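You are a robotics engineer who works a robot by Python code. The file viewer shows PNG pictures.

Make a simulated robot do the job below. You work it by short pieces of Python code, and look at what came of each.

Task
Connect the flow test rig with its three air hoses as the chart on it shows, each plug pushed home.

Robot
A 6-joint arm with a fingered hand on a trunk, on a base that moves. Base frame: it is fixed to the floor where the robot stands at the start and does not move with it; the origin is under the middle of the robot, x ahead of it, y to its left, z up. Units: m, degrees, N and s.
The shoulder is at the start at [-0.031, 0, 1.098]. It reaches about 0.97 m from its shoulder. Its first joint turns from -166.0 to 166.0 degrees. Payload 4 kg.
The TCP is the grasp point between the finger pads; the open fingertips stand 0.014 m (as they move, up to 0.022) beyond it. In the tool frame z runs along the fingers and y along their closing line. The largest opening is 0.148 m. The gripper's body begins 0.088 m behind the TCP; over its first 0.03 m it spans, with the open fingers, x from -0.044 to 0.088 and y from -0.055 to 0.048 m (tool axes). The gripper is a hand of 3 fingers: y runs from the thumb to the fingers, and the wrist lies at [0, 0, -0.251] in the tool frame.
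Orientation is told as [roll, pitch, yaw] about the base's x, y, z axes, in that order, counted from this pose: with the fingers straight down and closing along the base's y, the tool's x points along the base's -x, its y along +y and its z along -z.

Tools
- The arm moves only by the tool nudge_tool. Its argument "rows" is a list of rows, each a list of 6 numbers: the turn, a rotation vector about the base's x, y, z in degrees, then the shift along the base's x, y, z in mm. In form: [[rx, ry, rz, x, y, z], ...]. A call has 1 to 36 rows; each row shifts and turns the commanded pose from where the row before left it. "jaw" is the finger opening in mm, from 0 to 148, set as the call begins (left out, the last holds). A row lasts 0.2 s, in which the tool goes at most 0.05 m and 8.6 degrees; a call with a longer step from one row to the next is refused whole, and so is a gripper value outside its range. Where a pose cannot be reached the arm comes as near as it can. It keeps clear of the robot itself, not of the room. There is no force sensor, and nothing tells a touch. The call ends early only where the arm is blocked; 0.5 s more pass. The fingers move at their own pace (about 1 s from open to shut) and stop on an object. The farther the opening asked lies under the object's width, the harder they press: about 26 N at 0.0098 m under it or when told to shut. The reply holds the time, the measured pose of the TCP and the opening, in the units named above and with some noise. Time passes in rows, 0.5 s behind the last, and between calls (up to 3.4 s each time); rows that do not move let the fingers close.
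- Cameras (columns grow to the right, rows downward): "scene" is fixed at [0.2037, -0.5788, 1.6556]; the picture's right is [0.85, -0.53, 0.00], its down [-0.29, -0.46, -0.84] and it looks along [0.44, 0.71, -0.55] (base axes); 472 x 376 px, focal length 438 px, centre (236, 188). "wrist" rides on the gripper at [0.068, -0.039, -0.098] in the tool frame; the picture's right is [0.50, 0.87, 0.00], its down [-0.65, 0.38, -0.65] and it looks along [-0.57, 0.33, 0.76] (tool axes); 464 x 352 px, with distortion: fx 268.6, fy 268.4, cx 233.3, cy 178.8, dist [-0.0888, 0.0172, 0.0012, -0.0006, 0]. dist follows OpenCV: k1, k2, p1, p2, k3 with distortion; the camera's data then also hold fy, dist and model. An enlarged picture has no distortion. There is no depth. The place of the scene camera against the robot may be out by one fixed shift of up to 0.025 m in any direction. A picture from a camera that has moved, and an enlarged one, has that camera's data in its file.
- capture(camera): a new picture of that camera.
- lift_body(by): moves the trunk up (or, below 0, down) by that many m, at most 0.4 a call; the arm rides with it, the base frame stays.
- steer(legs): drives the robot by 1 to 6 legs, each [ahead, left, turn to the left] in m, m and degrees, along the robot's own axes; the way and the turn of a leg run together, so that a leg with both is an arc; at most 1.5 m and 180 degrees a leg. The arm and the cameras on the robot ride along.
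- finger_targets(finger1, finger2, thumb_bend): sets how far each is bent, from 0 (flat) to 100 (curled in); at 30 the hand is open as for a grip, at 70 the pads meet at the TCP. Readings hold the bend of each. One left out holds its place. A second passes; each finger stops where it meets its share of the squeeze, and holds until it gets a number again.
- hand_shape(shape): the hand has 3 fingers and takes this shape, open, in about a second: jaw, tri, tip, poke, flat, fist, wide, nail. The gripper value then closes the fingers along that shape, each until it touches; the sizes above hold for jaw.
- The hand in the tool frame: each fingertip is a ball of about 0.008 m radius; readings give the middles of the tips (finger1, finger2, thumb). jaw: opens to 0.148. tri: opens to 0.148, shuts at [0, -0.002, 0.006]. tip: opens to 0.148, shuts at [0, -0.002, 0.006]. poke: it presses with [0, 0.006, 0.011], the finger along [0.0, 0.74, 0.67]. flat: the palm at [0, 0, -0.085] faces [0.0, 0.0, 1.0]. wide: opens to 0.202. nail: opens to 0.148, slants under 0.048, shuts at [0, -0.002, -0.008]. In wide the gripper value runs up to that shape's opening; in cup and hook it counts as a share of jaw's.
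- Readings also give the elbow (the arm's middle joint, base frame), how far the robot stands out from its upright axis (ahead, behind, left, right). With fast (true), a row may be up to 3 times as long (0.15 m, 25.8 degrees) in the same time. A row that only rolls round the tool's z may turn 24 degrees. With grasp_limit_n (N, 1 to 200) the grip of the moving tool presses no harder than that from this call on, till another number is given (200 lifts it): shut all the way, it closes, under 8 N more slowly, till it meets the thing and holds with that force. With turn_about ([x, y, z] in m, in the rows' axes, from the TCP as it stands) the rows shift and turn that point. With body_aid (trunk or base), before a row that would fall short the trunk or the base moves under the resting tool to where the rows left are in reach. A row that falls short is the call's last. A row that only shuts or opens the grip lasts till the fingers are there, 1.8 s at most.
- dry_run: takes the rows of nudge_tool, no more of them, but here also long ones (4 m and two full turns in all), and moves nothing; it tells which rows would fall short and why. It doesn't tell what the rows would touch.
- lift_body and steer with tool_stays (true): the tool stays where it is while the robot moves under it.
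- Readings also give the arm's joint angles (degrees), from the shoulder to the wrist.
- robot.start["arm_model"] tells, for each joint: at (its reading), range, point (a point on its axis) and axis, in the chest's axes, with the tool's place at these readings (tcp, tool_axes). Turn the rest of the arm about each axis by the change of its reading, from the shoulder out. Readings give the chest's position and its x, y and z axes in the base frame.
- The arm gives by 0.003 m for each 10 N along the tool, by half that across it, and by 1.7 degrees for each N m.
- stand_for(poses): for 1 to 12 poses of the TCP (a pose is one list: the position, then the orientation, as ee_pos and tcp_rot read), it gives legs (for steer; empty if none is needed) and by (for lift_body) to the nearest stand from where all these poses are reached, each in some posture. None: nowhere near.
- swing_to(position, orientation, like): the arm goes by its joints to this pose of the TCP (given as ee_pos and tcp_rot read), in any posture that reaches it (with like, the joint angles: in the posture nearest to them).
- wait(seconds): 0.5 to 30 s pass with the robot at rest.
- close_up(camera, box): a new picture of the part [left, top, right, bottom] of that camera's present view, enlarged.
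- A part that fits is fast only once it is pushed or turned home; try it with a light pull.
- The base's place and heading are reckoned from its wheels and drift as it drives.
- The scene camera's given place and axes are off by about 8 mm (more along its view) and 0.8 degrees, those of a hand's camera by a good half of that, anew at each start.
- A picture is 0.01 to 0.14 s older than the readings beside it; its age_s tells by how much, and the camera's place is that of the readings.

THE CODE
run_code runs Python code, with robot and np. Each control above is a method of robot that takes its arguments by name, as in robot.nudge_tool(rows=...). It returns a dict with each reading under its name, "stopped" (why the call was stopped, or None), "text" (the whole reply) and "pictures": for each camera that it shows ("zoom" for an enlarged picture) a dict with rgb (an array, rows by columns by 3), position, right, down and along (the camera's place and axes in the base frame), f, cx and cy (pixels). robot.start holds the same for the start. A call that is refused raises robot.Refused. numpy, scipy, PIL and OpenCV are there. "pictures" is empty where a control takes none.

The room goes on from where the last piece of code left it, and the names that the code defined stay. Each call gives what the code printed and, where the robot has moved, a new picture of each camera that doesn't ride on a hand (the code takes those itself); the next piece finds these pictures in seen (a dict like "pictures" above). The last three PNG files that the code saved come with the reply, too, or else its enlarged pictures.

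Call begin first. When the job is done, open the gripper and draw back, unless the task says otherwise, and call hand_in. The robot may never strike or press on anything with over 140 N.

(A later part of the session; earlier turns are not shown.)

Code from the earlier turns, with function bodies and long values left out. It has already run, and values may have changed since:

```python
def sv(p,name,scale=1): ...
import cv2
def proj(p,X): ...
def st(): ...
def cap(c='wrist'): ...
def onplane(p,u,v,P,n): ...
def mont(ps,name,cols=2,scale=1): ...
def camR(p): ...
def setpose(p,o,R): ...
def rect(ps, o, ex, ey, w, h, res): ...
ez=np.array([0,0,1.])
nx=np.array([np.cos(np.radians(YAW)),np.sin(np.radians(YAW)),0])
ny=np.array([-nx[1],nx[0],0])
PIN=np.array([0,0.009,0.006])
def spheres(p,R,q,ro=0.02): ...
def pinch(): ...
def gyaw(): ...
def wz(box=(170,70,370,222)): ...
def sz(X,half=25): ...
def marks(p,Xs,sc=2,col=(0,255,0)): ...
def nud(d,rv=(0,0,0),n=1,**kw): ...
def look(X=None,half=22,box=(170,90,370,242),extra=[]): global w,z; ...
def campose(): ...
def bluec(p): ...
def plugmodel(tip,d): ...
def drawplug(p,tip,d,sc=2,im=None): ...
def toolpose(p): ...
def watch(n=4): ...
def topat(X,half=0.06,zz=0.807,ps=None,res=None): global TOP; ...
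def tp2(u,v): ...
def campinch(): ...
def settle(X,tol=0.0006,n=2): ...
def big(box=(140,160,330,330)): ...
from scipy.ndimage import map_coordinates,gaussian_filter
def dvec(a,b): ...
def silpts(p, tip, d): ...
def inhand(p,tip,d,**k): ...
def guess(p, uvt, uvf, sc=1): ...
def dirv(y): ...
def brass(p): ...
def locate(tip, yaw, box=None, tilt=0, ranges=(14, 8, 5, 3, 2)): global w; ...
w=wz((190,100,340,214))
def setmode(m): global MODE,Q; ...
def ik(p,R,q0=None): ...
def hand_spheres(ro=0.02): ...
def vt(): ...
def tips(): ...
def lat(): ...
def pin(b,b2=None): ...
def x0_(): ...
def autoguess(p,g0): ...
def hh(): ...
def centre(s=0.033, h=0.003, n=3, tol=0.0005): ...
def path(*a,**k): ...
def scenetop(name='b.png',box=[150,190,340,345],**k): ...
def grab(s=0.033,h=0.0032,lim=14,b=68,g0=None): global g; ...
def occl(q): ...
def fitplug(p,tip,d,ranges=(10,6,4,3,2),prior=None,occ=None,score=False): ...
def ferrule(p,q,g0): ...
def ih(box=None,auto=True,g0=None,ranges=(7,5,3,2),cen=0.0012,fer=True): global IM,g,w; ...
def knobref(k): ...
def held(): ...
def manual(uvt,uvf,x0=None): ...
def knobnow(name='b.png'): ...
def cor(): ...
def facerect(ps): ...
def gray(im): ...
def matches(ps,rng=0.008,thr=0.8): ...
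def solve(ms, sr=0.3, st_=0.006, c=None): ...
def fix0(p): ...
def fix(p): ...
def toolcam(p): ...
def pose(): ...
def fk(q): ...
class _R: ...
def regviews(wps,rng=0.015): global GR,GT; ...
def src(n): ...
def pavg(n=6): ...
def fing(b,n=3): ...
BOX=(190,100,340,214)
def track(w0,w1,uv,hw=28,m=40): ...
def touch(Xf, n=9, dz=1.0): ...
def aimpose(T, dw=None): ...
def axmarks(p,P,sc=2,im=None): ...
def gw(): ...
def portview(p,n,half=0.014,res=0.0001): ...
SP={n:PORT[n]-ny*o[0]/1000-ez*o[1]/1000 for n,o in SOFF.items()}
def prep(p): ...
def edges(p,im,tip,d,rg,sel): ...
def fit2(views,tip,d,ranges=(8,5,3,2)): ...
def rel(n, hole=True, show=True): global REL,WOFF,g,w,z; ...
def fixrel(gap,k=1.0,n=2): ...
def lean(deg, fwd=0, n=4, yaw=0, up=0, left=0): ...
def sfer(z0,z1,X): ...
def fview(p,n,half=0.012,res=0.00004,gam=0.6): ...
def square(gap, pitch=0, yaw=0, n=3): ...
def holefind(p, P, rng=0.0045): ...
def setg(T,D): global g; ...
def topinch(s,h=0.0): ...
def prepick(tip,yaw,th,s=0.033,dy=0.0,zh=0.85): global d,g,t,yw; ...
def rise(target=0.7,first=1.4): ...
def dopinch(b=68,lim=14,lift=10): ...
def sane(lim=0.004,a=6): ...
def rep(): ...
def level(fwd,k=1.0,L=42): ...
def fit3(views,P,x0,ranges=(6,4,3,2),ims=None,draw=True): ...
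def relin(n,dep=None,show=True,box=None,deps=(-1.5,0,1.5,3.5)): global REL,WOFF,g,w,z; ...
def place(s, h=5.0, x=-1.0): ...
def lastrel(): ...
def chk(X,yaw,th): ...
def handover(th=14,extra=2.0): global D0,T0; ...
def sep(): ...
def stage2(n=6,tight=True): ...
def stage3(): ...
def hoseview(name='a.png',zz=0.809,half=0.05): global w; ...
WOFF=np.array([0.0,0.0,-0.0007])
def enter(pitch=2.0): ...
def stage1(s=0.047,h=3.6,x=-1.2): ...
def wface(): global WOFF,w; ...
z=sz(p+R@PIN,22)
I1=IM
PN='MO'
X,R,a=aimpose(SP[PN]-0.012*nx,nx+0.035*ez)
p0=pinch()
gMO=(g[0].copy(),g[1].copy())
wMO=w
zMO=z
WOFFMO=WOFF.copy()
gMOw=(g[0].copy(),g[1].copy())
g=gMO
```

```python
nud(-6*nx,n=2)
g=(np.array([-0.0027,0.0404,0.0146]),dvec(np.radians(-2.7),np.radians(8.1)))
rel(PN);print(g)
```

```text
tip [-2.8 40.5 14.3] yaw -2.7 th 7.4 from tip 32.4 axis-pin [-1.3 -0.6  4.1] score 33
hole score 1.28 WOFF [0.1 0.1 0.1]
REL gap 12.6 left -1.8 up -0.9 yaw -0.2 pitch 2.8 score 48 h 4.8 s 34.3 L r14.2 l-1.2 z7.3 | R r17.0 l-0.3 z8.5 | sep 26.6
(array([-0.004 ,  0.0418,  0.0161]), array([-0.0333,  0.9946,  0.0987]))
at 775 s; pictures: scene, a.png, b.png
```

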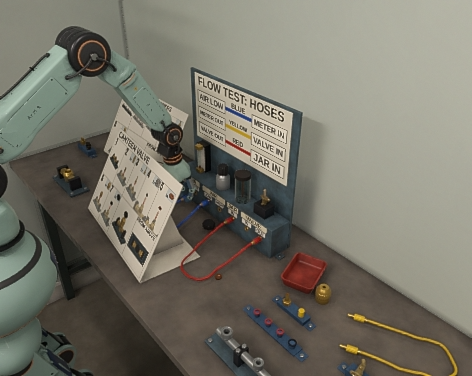

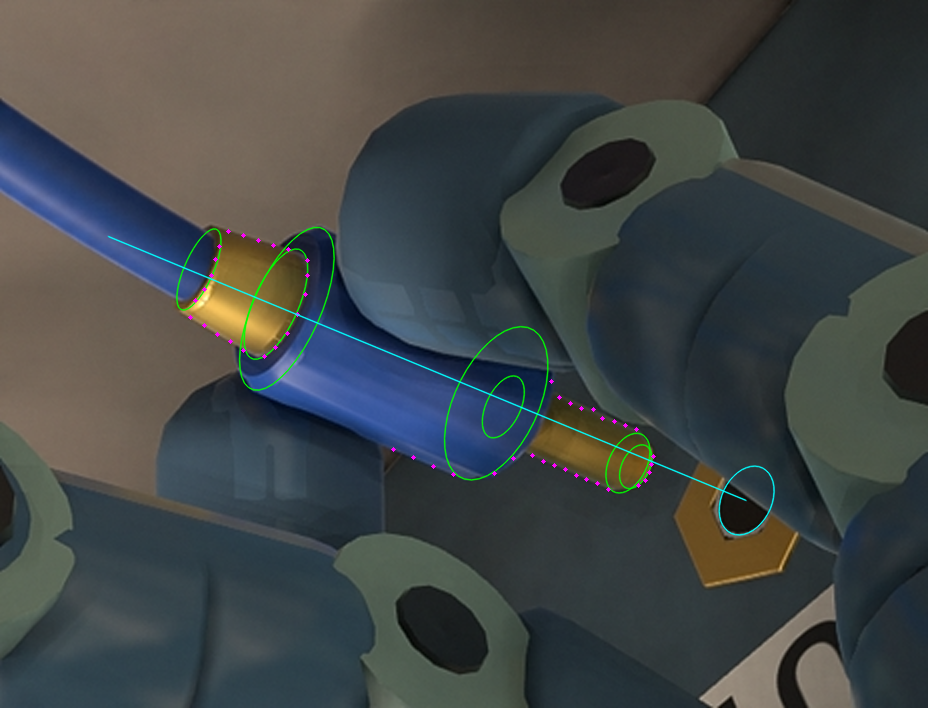

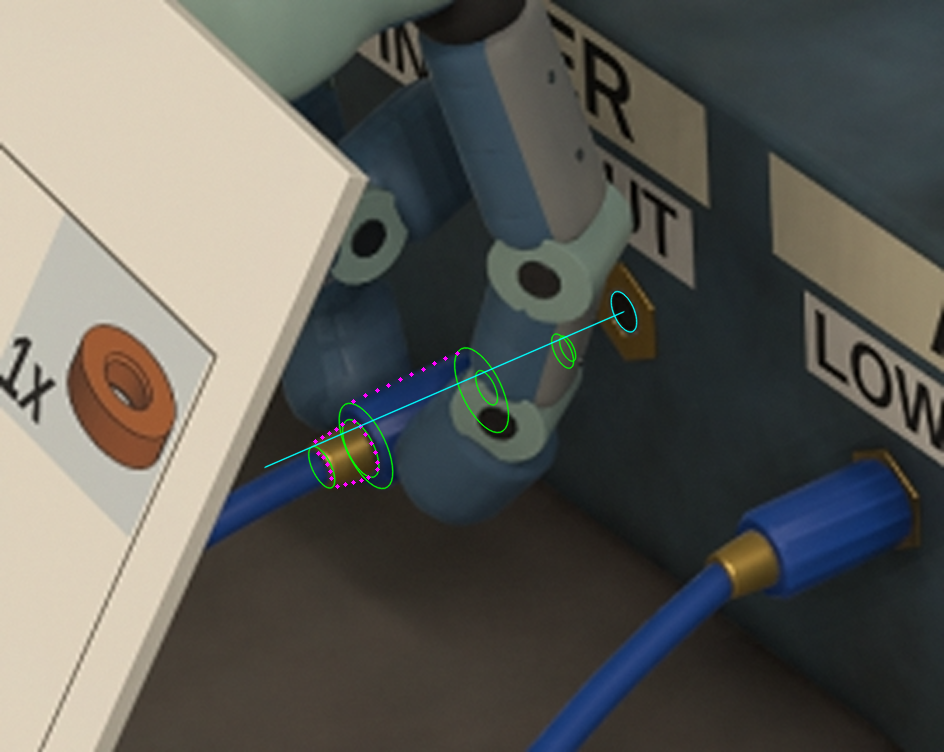

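```python
gC=(g[0].copy(),g[1].copy());gW=(np.array([-0.0028,0.0405,0.0143]),dvec(np.radians(-2.7),np.radians(7.4)));wC=w
def relw(n,refit=True,show=True):
    global w,z,g,WOFF,REL,gC,gW
    P=SP[n]
    if refit:
        g=gW;ih(cen=0.002,auto=False,ranges=(5,3,2));gC=(gC[0]+g[0]-gW[0],gC[1]+g[1]-gW[1]);gC=(gC[0],gC[1]/np.linalg.norm(gC[1]));gW=g
    else: w=wz((190,100,340,214))
    g=gC
    dy,dz,sc=holefind(w,P-WOFF);Pw=P-WOFF+dy*ny+dz*ez;r=Pw-w['position'];r/=np.linalg.norm(r)
    if sc>0.6: o=P-Pw;WOFF=o-r*(o@r)
    w2=setpose(w,w['position']+WOFF,camR(w));p,R=toolpose(w2);t,d=p+R@g[0],R@g[1];e=t-P
    REL=dict(gap=-e@nx,left=e@ny,up=e[2],yaw=np.degrees(np.arcsin(d@ny)),pitch=np.degrees(np.arcsin(d[2])),t=t,d=d)
    print('hex %.2f'%sc,(WOFF*1e3).round(1),'REL gap %.1f left %.1f up %.1f yaw %.1f pitch %.1f'%(REL['gap']*1e3,REL['left']*1e3,REL['up']*1e3,REL['yaw'],REL['pitch']),hh(),lat())
    if show:
        z=sz(P-0.03*nx,18);sv({'rgb':axmarks(w2,P,im=drawplug(w2,t,d))},'a.png');sv({'rgb':axmarks(z,P,im=drawplug(z,t,d))},'b.png')
PN='MI'
X,R,a=aimpose(SP[PN]-0.012*nx,nx+0.035*ez);print(X,a)
path([(X,R)],step=0.012,astep=3)
relw(PN)
```

```text
[0.7026 0.605  0.8518] [10.6087  7.6737]
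rows 6 q end [-6. 44. 98. -3. 25.  8.]  {'card': (37, 'wrist'), 'rib': (20, 'cam'), 'card2': (27, 'finger'), 'rigbox': (22, 'thumb'), 'shelf': (40, 'thumb')}
pinch [0.7031 0.6055 0.8505] yaw 10.8 j [-6.2, 44.7, 0.0, 97.9, -2.4, 24.9, 7.4] t 776.6
tip [-1.2 40.8 14. ] yaw 0.6 th 6.6 from tip 32.5 axis-pin [-1.5 -0.5  4.3] score 33
hex 1.35 [ 0.1  0.3 -0.1] REL gap 11.5 left 2.4 up -1.8 yaw 3.5 pitch 2.6 h 5.0 s 34.5 L r14.2 l-1.2 z7.3 | R r17.0 l-0.3 z8.5 | sep 26.6
at 777 s; pictures: scene, a.png, b.png
```

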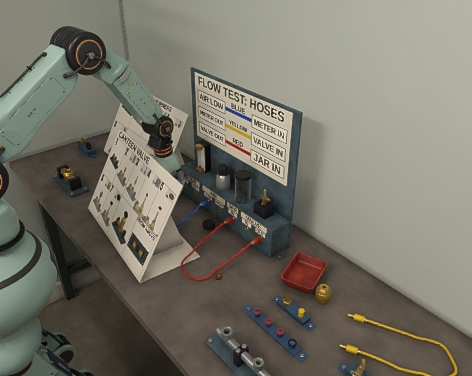

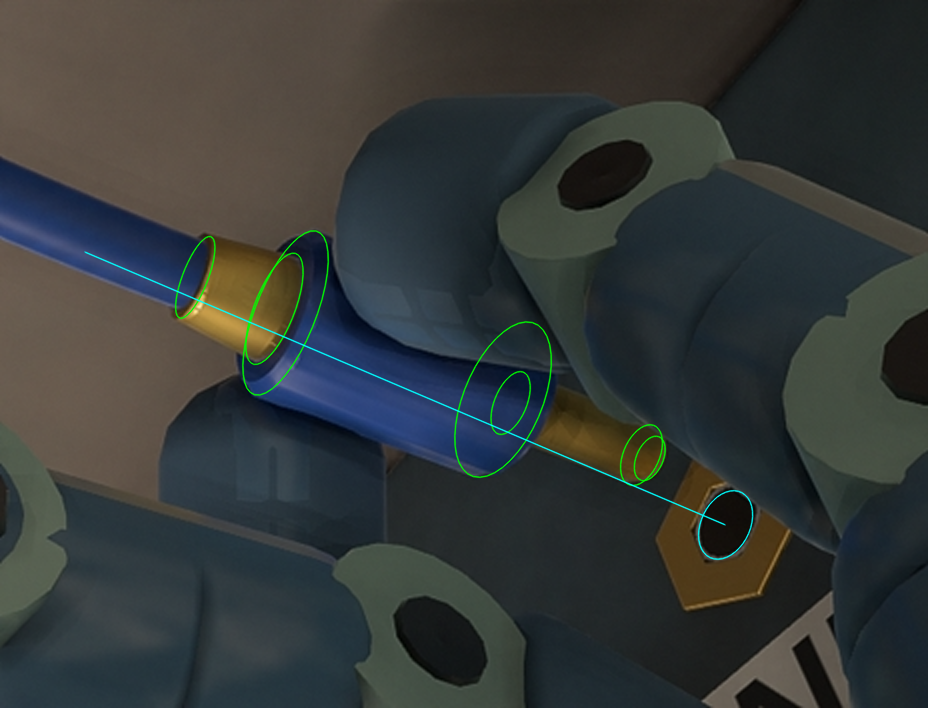

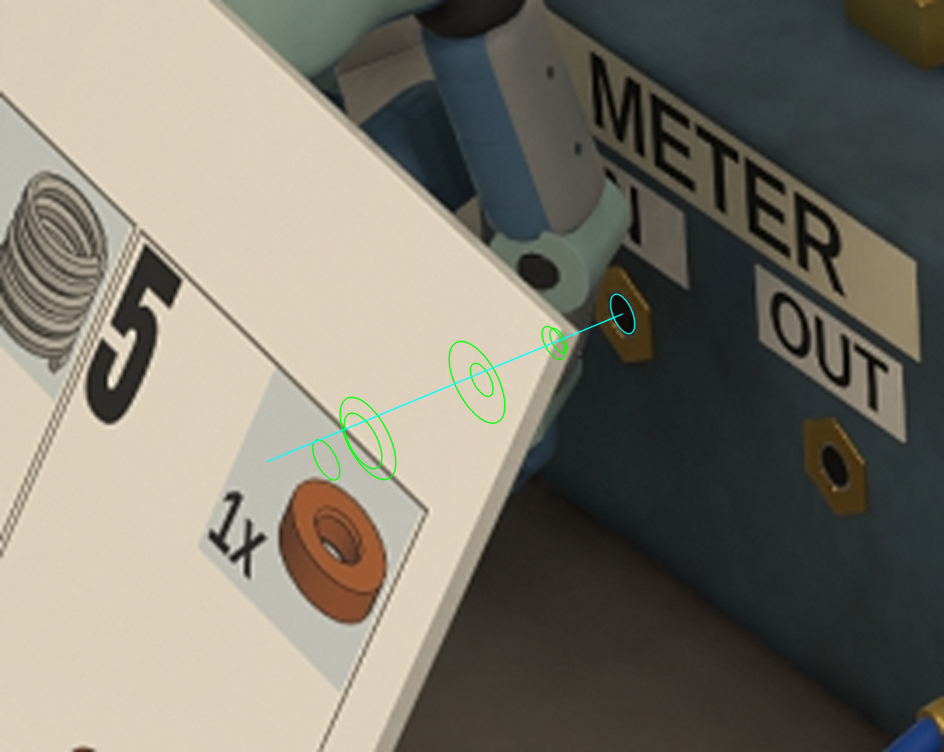

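```python
def dot(z,uv,r=16):
    a=np.asarray(z['rgb']).astype(float);u,v=int(round(uv[0])),int(round(uv[1]));c=a[v-r:v+r+1,u-r:u+r+1]
    from scipy.ndimage import label
    G=c[...,1];m=(G<0.5*(np.percentile(G,8)+np.percentile(G,75)))&(c[...,0]>=c[...,2]-3)
    L,n=label(m);best=None
    for k in range(1,n+1):
        yy,xx=np.nonzero(L==k)
        if len(yy)>120 and yy.min()>0 and xx.min()>0 and yy.max()<2*r and xx.max()<2*r: best=np.array([u-r+xx.mean(),v-r+yy.mean()]),len(yy)
    return best
d0=dot(zMO,(286,131),20);print(d0)
w2=setpose(wMO,wMO['position']+WOFFMO,camR(wMO));p,R=toolpose(w2)
DOT=R.T@(onplane(zMO,*d0[0],p+R@np.array([-0.034,0,0]),R[:,0])-p);print(DOT)
def dotfix():
    global WOFF
    w2=setpose(w,w['position']+WOFF,camR(w));p,R=toolpose(w2);X=p+R@DOT;uv=proj(z,X);d_=dot(z,uv,20)
    r=SP[PN]-w2['position'];r/=np.linalg.norm(r);J=proj(z,X+0.001*r)-uv
    if d_ is None: print('no dot');return 0,r
    e=d_[0]-uv;k=e@J/(J@J);print('dot err px',e.round(1),'along ray mm %.2f'%k,'rest px',(e-k*J).round(1),'J',J.round(2),d_[1]);return k,r
print(dotfix())
```

```text
(array([285.3627, 130.5752]), 306)
[-0.034   0.0224 -0.0259]
dot err px [-0.5 -1. ] along ray mm -0.32 rest px [ 0.3 -0.5] J [2.53 1.5 ] 317
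(np.float64(-0.3247168154298678), array([ 0.7112, -0.2998, -0.6359]))
at 777 s; pictures: none, as the robot has not moved
```

```python
square(0.010,pitch=2.0,n=3);relw(PN);dotfix();sane()
```

```text
tip [ 0.4 40.8 11. ] yaw 2.4 th 3.0 from tip 32.0 axis-pin [-0.9 -0.1  3.3] score 29
hex 1.09 [-0.4 -1.1  0.1] REL gap 10.2 left 2.1 up 2.7 yaw 1.8 pitch 5.5 h 4.1 s 34.1 L r14.2 l-1.2 z7.3 | R r17.0 l-0.3 z8.5 | sep 26.6
dot err px [-2.7 -2.5] along ray mm -1.22 rest px [ 0.3 -0.5] J [2.49 1.62] 291
at 779 s; pictures: scene, a.png, b.png
```

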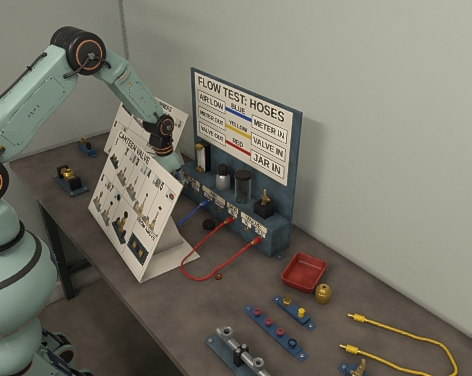

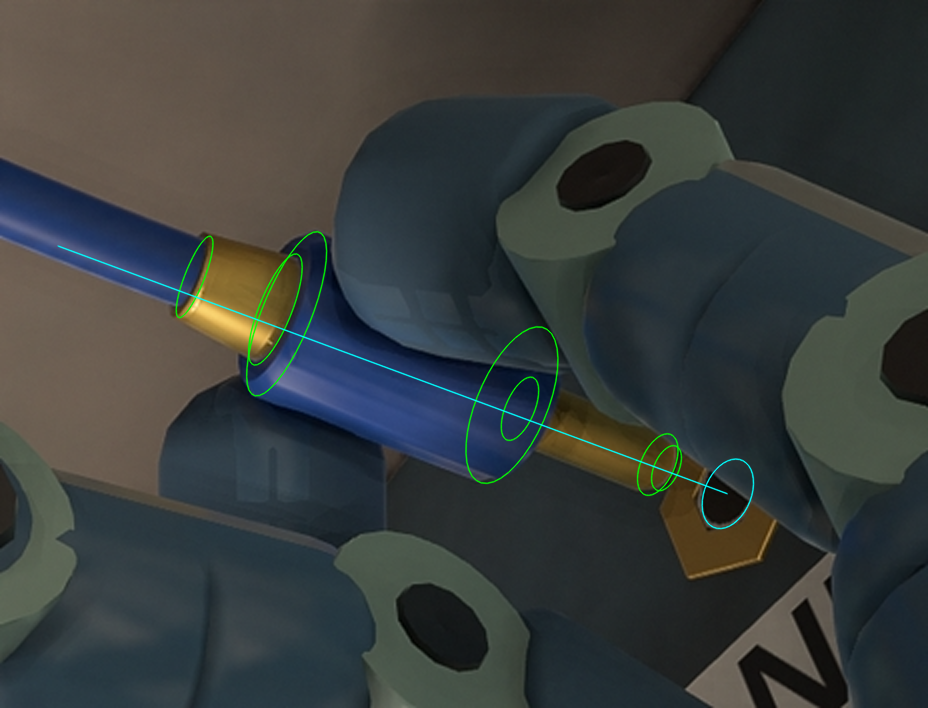

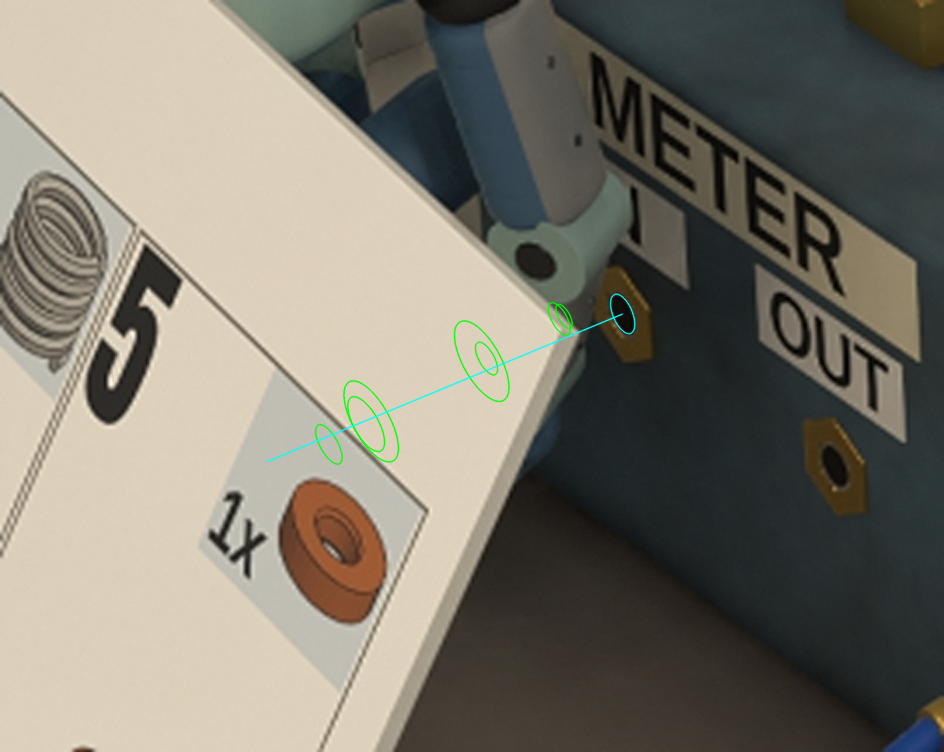

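```python
gW=(np.array([-0.0012,0.0408,0.0140]),dvec(np.radians(0.6),np.radians(6.6)))
gC=(gW[0]+[-0.0012,0.0013,0.0018],dvec(np.radians(1.4),np.radians(4.9)))
def holefind(p,P,rng=0.0045):
    res=0.0001;half=0.016;im=rect([p],P+half*ny+half*ez,-ny,-ez,2*half,2*half,res).astype(float)
    q=toolcam(p);M=(occl(q)>0).astype('uint8')*0
    if MASKPLUG:
        for s_ in np.linspace(0.001,0.04,30):
            X=g[0]-s_*g[1];uv=proj(q,X);r_=(0.0042 if s_<0.02 else 0.008)*q['f']/np.linalg.norm(X-q['position'])
            cv2.circle(M,tuple(np.round(uv).astype(int).tolist()),int(r_),255,-1)
    pm=dict(p);pm['rgb']=np.dstack([M]*3);Mr=rect([pm],P+half*ny+half*ez,-ny,-ez,2*half,2*half,res)[...,0].astype(float)/255
    B=gaussian_filter((im[...,0]-im[...,2])/(im.sum(-1)+15),1.2);c=half/res;m=int(rng/res)
    uu,vv=np.meshgrid(np.arange(-m,m+1),np.arange(-m,m+1));S=np.zeros(uu.shape)
    for a_ in np.radians([0,-60,-120,180,60,120]):
        n_=np.array([np.cos(a_),np.sin(a_)]);t_=np.array([-n_[1],n_[0]])
        for s_ in np.linspace(-42,42,9):
            o=n_*86+t_*s_;i_=n_*78+t_*s_
            d_=map_coordinates(B,[c+vv+i_[1],c+uu+i_[0]],order=1,mode='nearest')-map_coordinates(B,[c+vv+o[1],c+uu+o[0]],order=1,mode='nearest')
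            S+=np.clip(d_/0.25,-0.3,1)*(1-map_coordinates(Mr,[c+vv+i_[1],c+uu+i_[0]],order=1,mode='nearest'))
    S=gaussian_filter(S,1.5);i,j=np.unravel_index(S.argmax(),S.shape)
    return -uu[i,j]*res,-vv[i,j]*res,S.max()/18
MASKPLUG=True
WOFF=np.zeros(3)
relw(PN,refit=False);dotfix()
```

```text
hex 1.01 [-0.6 -1.1 -0. ] REL gap 9.9 left 0.4 up -0.5 yaw 0.1 pitch 1.9 h 5.0 s 34.5 L r14.2 l-1.2 z7.3 | R r17.0 l-0.3 z8.5 | sep 26.6
dot err px [-2.9 -2.8] along ray mm -1.32 rest px [ 0.4 -0.6] J [2.49 1.62] 294
at 780 s; pictures: a.png, b.png
```

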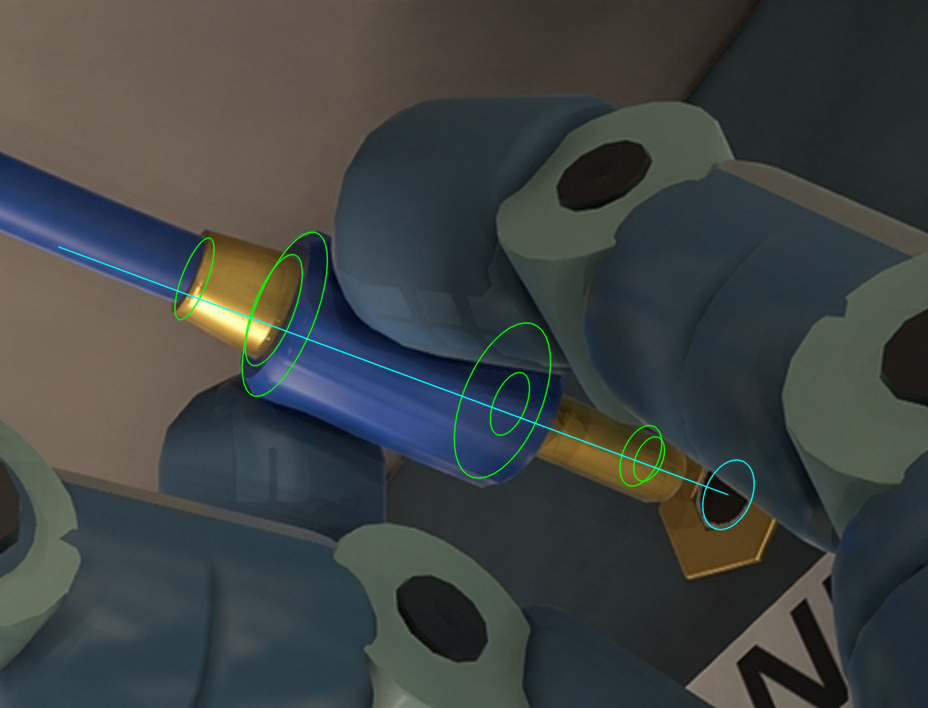

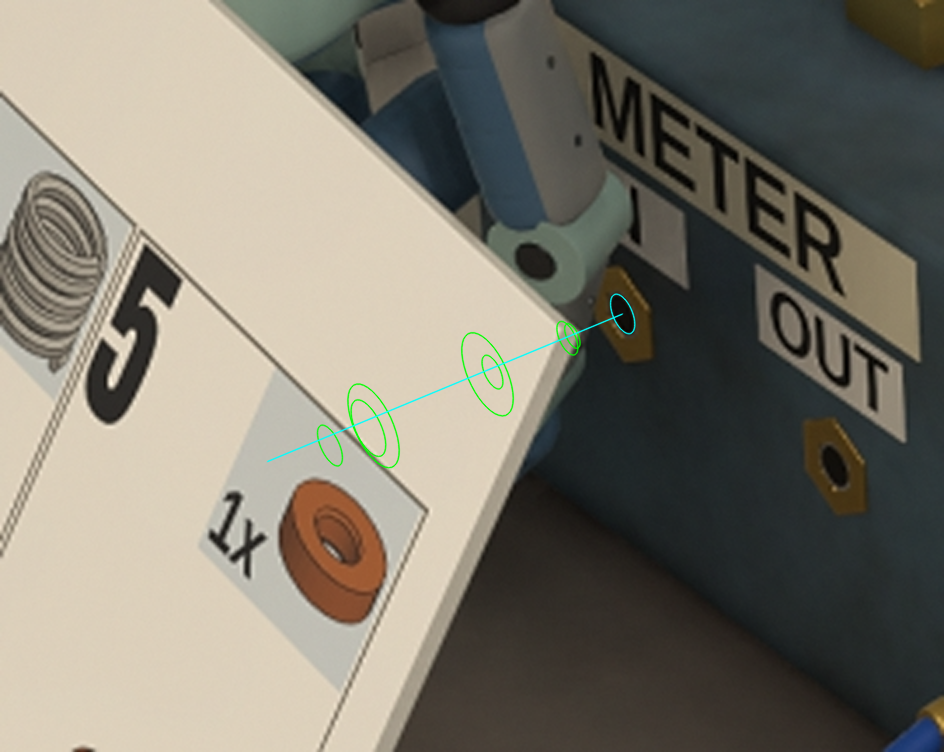

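```python
CW=np.array([-0.0012,0.0408,0.0140])-0.0335*dvec(np.radians(0.6),np.radians(6.6))
BIAS=np.array([-0.0012,0.0013,0.0018])
def relw(n,show=True,kd=0.6):
    global w,z,g,WOFF,REL,gC,gW,IM
    P=SP[n];w=wz((190,100,340,214));z=sz(P-0.03*nx,18);q=toolcam(w);occ=occl(q)
    pr=lambda t,d:np.r_[(t-0.0335*d-CW)/0.0004,(np.arctan2(d[0],d[1])-0.012)/0.025]
    b0=np.arcsin(gW[1][2])
    t,d,IM,e=max((fitplug(q,CW+0.0335*dvec(0.012,b0+db),dvec(0.012,b0+db),ranges=(5,3,2),prior=pr,occ=occ) for db in (0,-0.05,-0.1,-0.16,0.05)),key=lambda r:r[3])
    gW=(t,d);a_,b_=np.arctan2(d[0],d[1]),np.arcsin(d[2]);g=gC=(t+BIAS,dvec(a_+np.radians(0.8),b_-np.radians(1.7)))
    print('in hand',(t*1e3).round(1),'yaw %.1f th %.1f score %.0f'%(np.degrees(a_),np.degrees(b_),e))
    dy,dz,sc=holefind(w,P-WOFF);Pw=P-WOFF+dy*ny+dz*ez;r=Pw-w['position'];r/=np.linalg.norm(r)
    if sc>0.5: o=P-Pw;WOFF=o-r*(o@r)
    k,r=dotfix();off=WOFF+np.clip(kd*k,-1.5,1.5)/1000*r
    w2=setpose(w,w['position']+off,camR(w));p,R=toolpose(w2);t,d=p+R@g[0],R@g[1];e=t-P
    REL=dict(gap=-e@nx,left=e@ny,up=e[2],yaw=np.degrees(np.arcsin(d@ny)),pitch=np.degrees(np.arcsin(d[2])),t=t,d=d)
    print('hex %.2f'%sc,(WOFF*1e3).round(1),'REL gap %.1f left %.1f up %.1f yaw %.1f pitch %.1f'%(REL['gap']*1e3,REL['left']*1e3,REL['up']*1e3,REL['yaw'],REL['pitch']),hh(),lat())
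    if show: sv({'rgb':axmarks(w2,P,im=IM)},'a.png');sv({'rgb':axmarks(z,P,im=drawplug(z,t,d))},'b.png')
relw(PN)
```

```text
in hand [ 0.3 41.2  9.9] yaw 3.1 th -0.3 score 30
dot err px [-2.7 -2.9] along ray mm -1.31 rest px [ 0.5 -0.8] J [2.49 1.62] 294
hex 1.00 [-0.6 -1.1 -0.1] REL gap 10.5 left 2.2 up 4.1 yaw 2.6 pitch 8.8 h 5.0 s 34.2 L r14.2 l-1.2 z7.3 | R r17.0 l-0.3 z8.5 | sep 26.6
at 780 s; pictures: a.png, b.png
```

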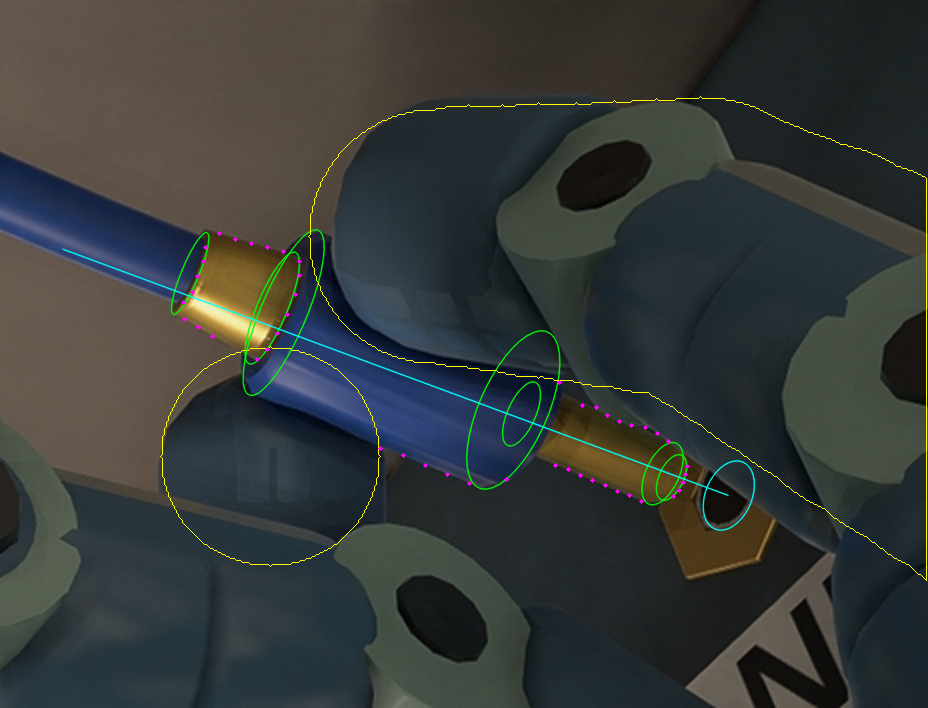

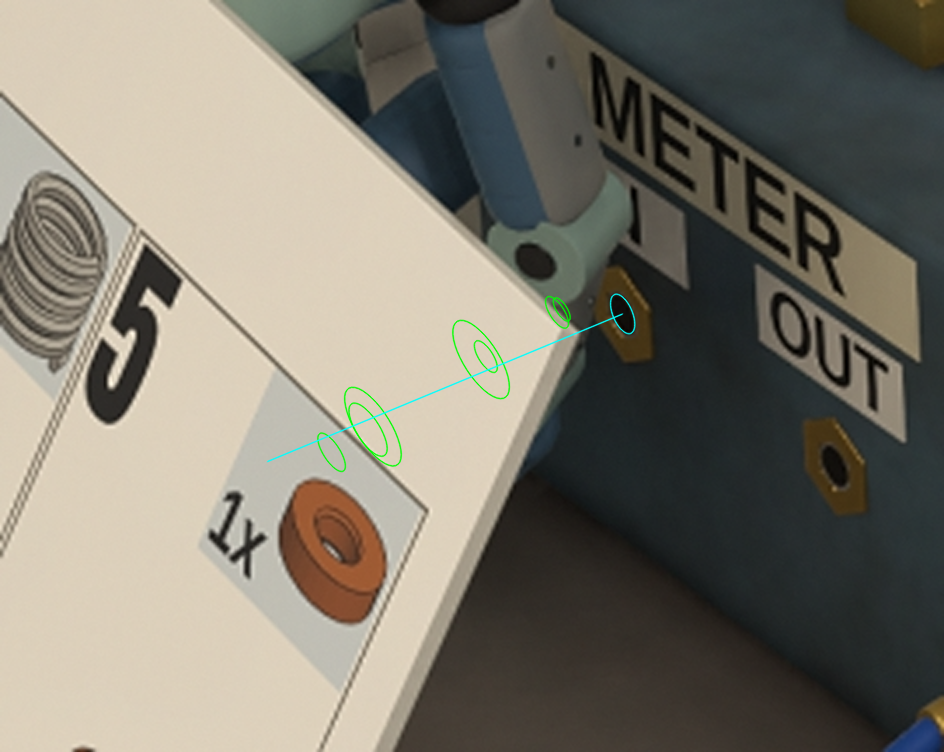

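```python
square(0.005,pitch=7.0,yaw=1.0,n=3);relw(PN)
print(BOX)
```

```text
in hand [ 0.7 41.3  9.3] yaw 3.7 th -1.3 score 29
dot err px [-5.1 -5.7] along ray mm -2.51 rest px [ 0.9 -1.3] J [2.42 1.74] 289
hex 1.02 [ 0.4 -0.5  0.6] REL gap 4.4 left 0.4 up -0.2 yaw 1.6 pitch 8.1 h 5.0 s 34.2 L r14.2 l-1.2 z7.3 | R r17.0 l-0.3 z8.5 | sep 26.6
(190, 100, 340, 214)
at 781 s; pictures: scene, a.png, b.png
```

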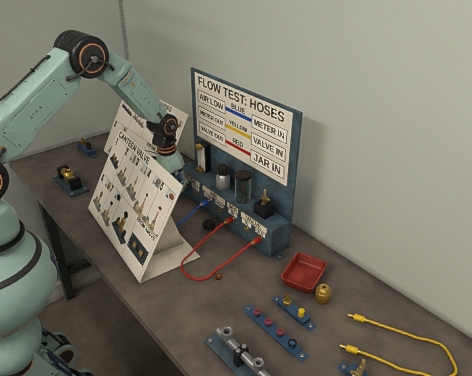

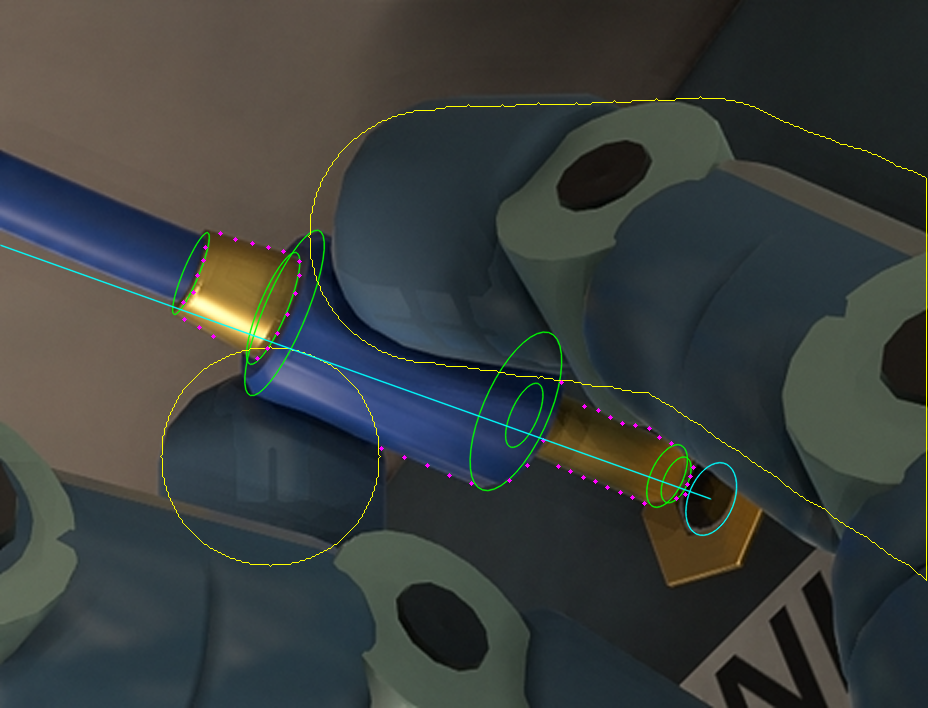

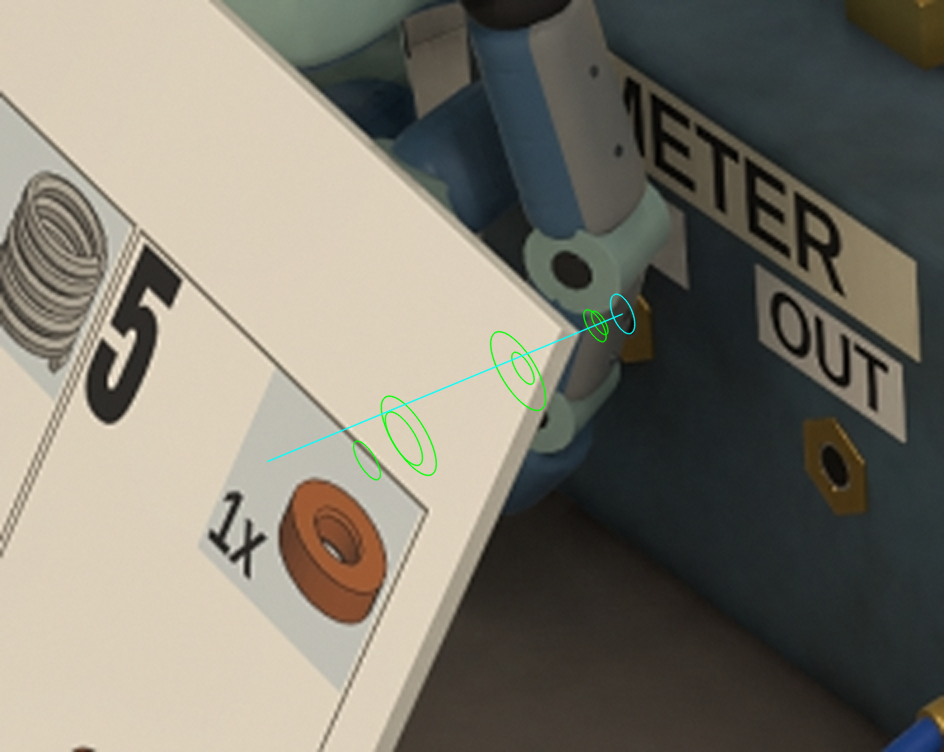

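```python
def relinw(n,dep=None,show=True,deps=(-1.5,0,1.5,3.5),kd=1.0,starts=((1,3),(0,0),(-1,-2.5),(1,7))):
    global w,z,g,WOFF,REL
    P=SP[n];w=wz(BOX);z=sz(P-0.03*nx,18);dep=-REL['gap']*1000 if dep is None else dep
    dy,dz,sc=holefind(w,P-WOFF,rng=0.0035);Pw=P-WOFF+dy*ny+dz*ez;r=Pw-w['position'];r/=np.linalg.norm(r)
    if sc>0.5: o=P-Pw;WOFF=o-r*(o@r)
    k,r=dotfix() if kd else (0,r);off=WOFF+np.clip(kd*k,-3,3)/1000*r
    w2=setpose(w,w['position']+off,camR(w));p,R=toolpose(w2);occ=occl(toolcam(w))
    def selw(X,N,tag,uv):
        ii=np.clip(np.round(uv).astype(int),0,[463,351]);return ((occ[ii[:,1],ii[:,0]]==0)|np.isin(tag,['fer','fer0','fer1']))&((X-P)@nx<-0.001)
    vs=[(w2,selw)];ims=[prep(w2)]
    t,d,E,s2,x=max((fit3(vs,P,[dep+a,b,c,0.2,0.2],ims=ims) for a in deps for b,c in starts),key=lambda r:r[3])
    g=(R.T@(t-p),R.T@d);REL=dict(gap=-x[0]/1000,left=x[3]/1000,up=x[4]/1000,yaw=x[1],pitch=x[2],t=t,d=d)
    c=g[0]-g[1]*((g[0]-PIN)@g[1]);e=p+R@PIN-P
    print('IN depth %.1f yaw %.1f pitch %.1f (hex %.2f, score %.0f) x %.1f'%(x[0],x[1],x[2],sc,s2,(c[0]-x0_())*1e3),hh(),lat(),'face %.1f left %.1f up %.1f'%(-e@nx*1e3,e@ny*1e3,e[2]*1e3))
    if show:
        im=drawplug(w2,t,d);tg,n2,wg=E[0]
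        for q_,o in zip(tg,wg):
            if o>0:cv2.circle(im,tuple(np.round(q_*2).astype(int).tolist()),2,(255,0,255),-1)
        sv({'rgb':axmarks(w2,P,im=im)},'a.png');sv({'rgb':axmarks(z,P,im=drawplug(z,t,d))},'b.png')
nud(3.5*nx-0.5*ny-0.1*ez,n=2);relw(PN,kd=1.0,show=False)
nud(3.5*nx+0.5*ez,n=2);relinw(PN,2.0,deps=(-2,-1,0,1));lastrel()
```

```text
in hand [ 0.2 41.2  9.9] yaw 3.0 th -0.4 score 32
dot err px [-0.7 -3. ] along ray mm -0.81 rest px [ 1.2 -1.6] J [2.4  1.78] 287
hex 1.01 [-0.2 -0.1 -0.1] REL gap 2.0 left 0.0 up -0.0 yaw 0.7 pitch 7.3 h 5.0 s 34.2 L r14.2 l-1.2 z7.3 | R r17.0 l-0.3 z8.5 | sep 26.6
dot err px [-5.1 -3.6] along ray mm -2.07 rest px [-0.2  0.2] J [2.36 1.83] 294
IN depth -1.8 yaw -0.8 pitch 2.6 (hex 1.05, score 28) x 0.7 h 3.5 s 33.7 L r11.4 l0.0 z6.4 | R r17.4 l-1.7 z7.7 | sep 25.9 face 33.1 left 2.9 up 3.9
      off left 0.2 up 0.8 ferrule off [ 0.8 -1.3]
at 782 s; pictures: scene, a.png, b.png
```

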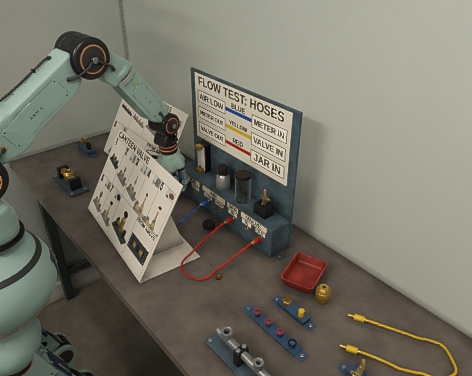

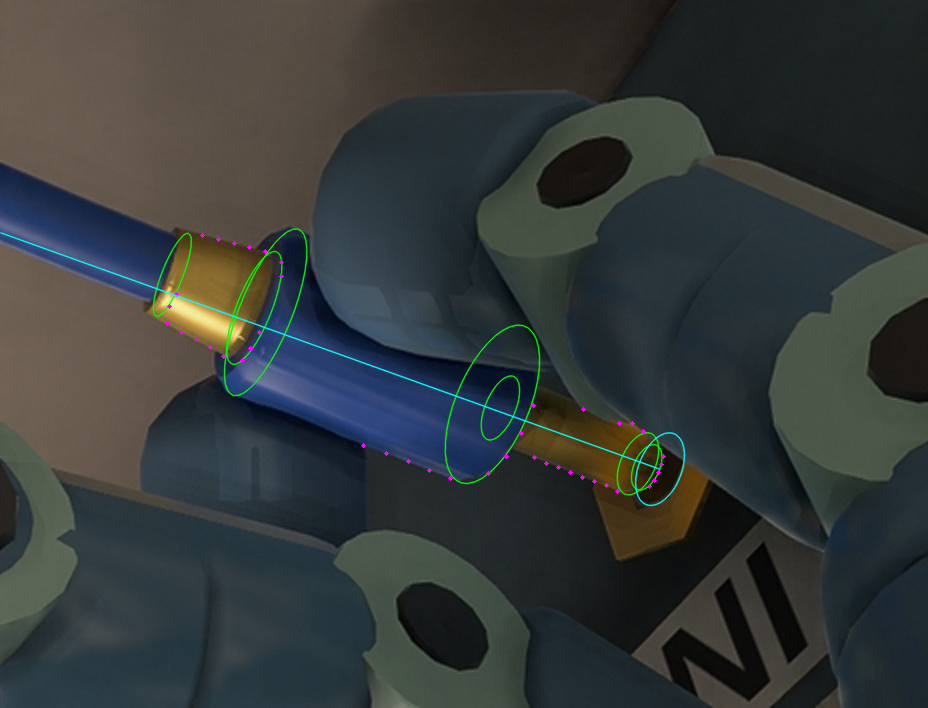

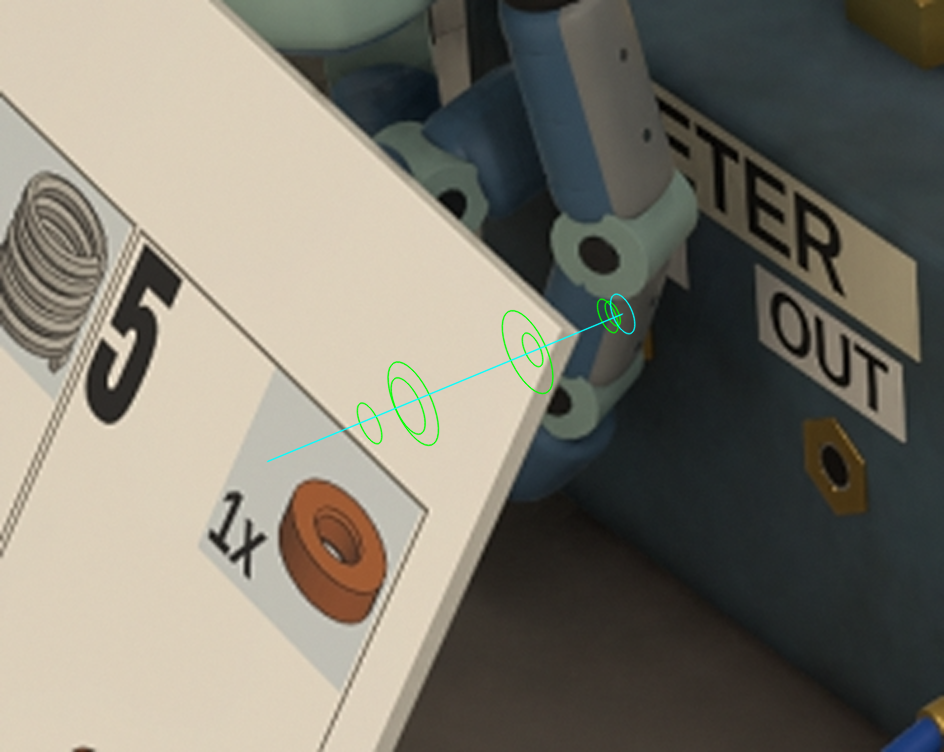

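```python
q=wz((275,160,325,198));P=SP[PN];w2=setpose(q,q['position']+WOFF,camR(q))
im=rect([w2],P+0.012*ny+0.012*ez,-ny,-ez,0.024,0.024,0.00003)
im=np.clip(im.astype(float)*2,0,255).astype('uint8');cv2.circle(im,(400,400),int(3.6/0.03),(0,255,255),1)
sv({'rgb':im},'b.png');sv({'rgb':np.clip(np.asarray(q['rgb']).astype(float)*2,0,255)},'a.png',2)
```

```text
at 782 s; pictures: b.png, a.png
```

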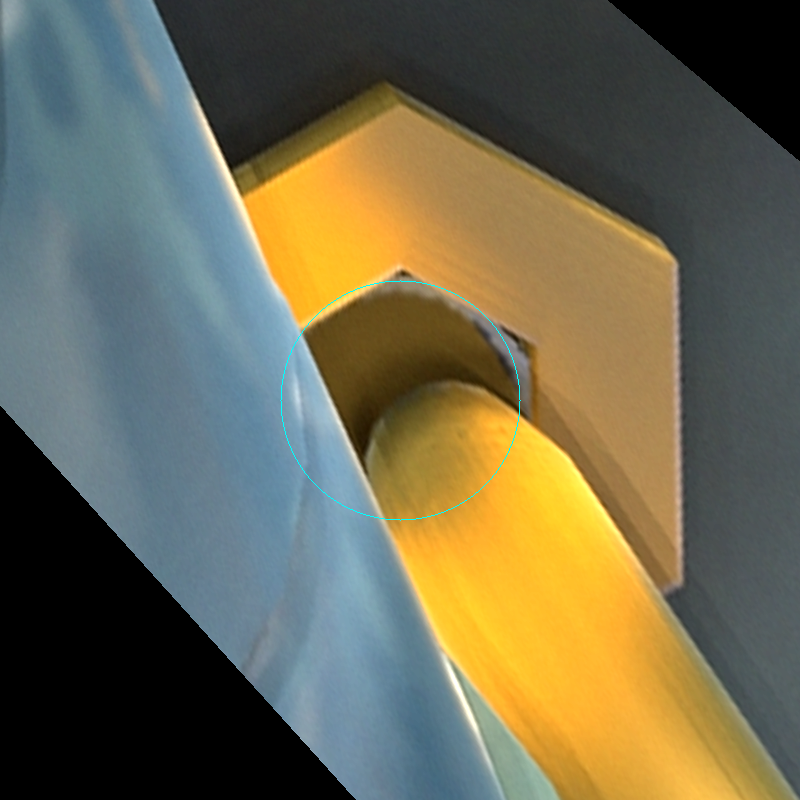

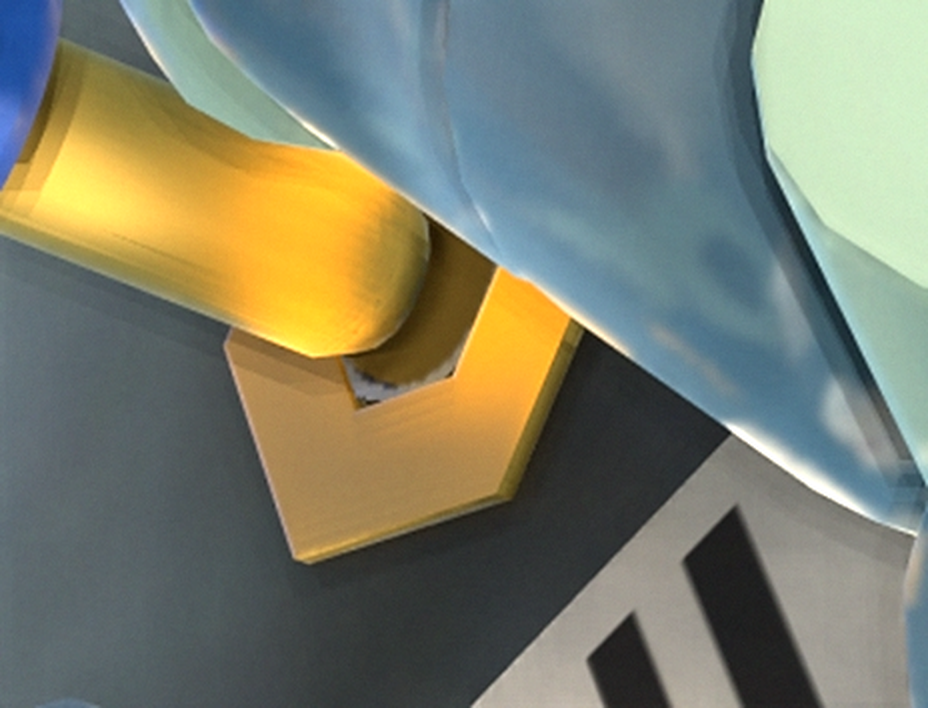

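```python
def tipview(name='b.png'):
    P=SP[PN];f=fix(cap());u,v=proj(f,P-WOFF);q=wz((u-32,v-21,u+18,v+17));w2=setpose(q,q['position']+WOFF,camR(q))
    im=rect([w2],P+0.012*ny+0.012*ez,-ny,-ez,0.024,0.024,0.00004)
    im=np.clip(im.astype(float)*2,0,255).astype('uint8');cv2.circle(im,(300,300),int(3.6/0.04),(0,255,255),1)
    sv({'rgb':im},name);return im
nud(-3.5*nx,n=2);I1=tipview()
nud(1.2*ny+1.8*ez,n=2);relw(PN,kd=1.0);I2=tipview();mont([I1,I2],'b.png')
```

```text
in hand [ 0.2 40.9 10.3] yaw 3.1 th 0.8 score 26
dot err px [-1.  -2.4] along ray mm -0.75 rest px [ 0.8 -1. ] J [2.38 1.81] 291
hex 1.00 [-1.1  0.1 -1. ] REL gap 2.0 left 1.4 up 2.2 yaw 0.9 pitch 6.1 h 4.4 s 34.8 L r12.1 l-0.8 z7.5 | R r17.6 l-0.9 z8.9 | sep 25.9
at 783 s; pictures: scene, a.png, b.png
```

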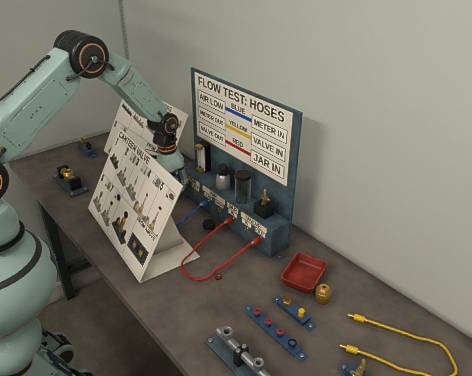

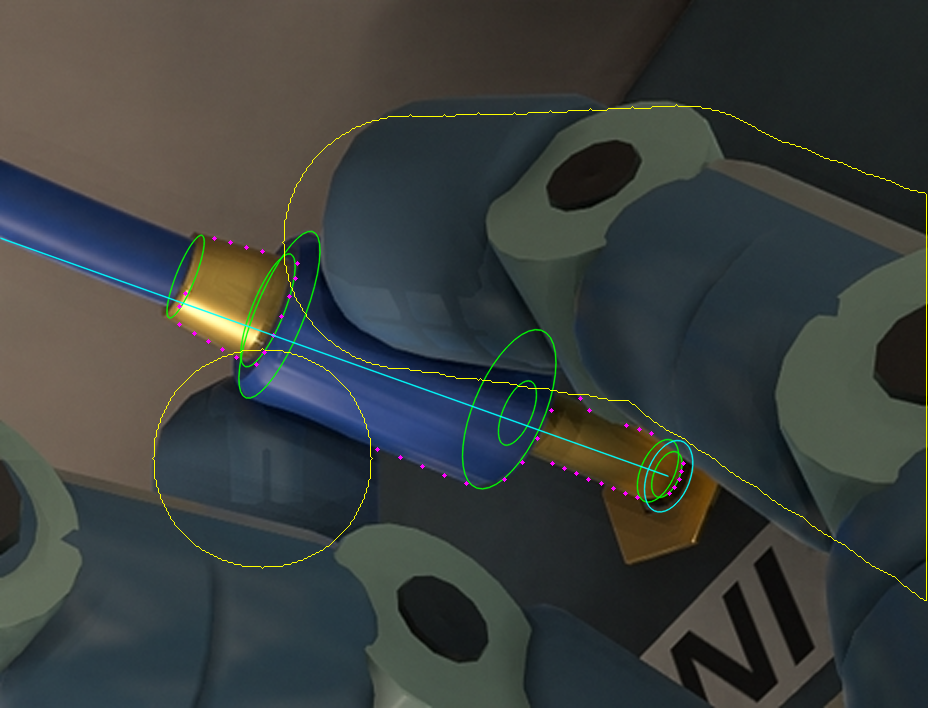

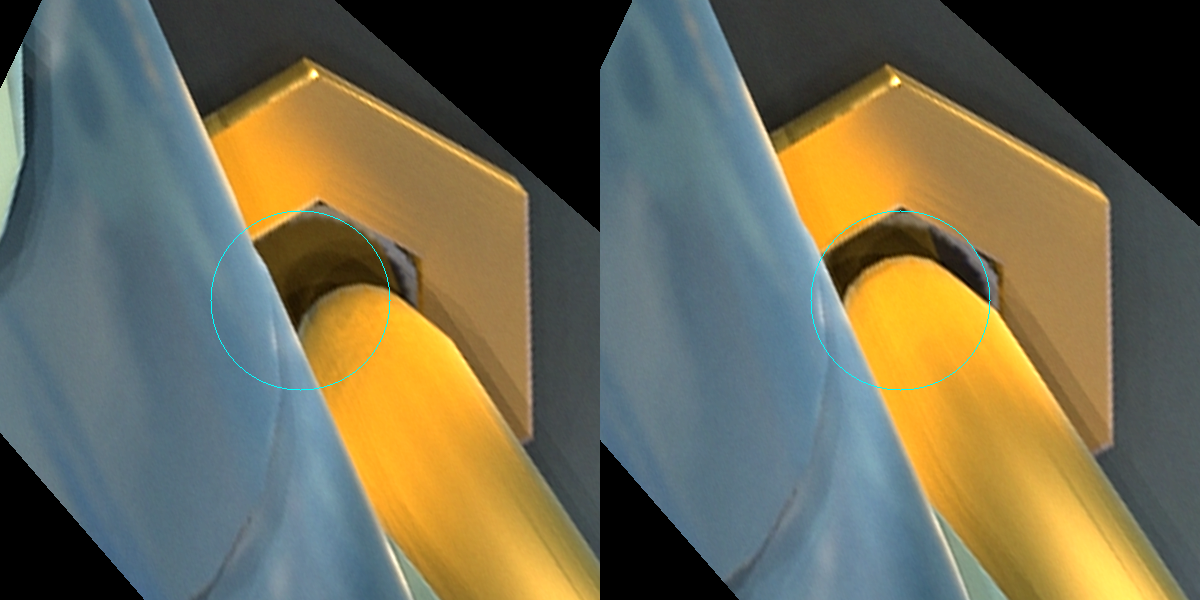

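```python
nud(3.0*nx+0.4*ez,n=2);I1=tipview();relinw(PN,2.0,deps=(-2,-1,0,1));lastrel();I2=tipview();mont([I1,I2],'b.png')
```

```text
dot err px [-3.7 -4.2] along ray mm -1.85 rest px [ 0.6 -0.7] J [2.34 1.86] 286
IN depth -0.3 yaw -1.6 pitch 0.7 (hex 0.81, score 22) x -0.0 h 3.3 s 33.6 L r12.1 l-0.8 z7.5 | R r17.6 l-0.9 z8.9 | sep 25.9 face 32.3 left 4.0 up 5.4
      off left 0.3 up 0.2 ferrule off [ 1.6 -0.4]
at 784 s; pictures: scene, a.png, b.png
```

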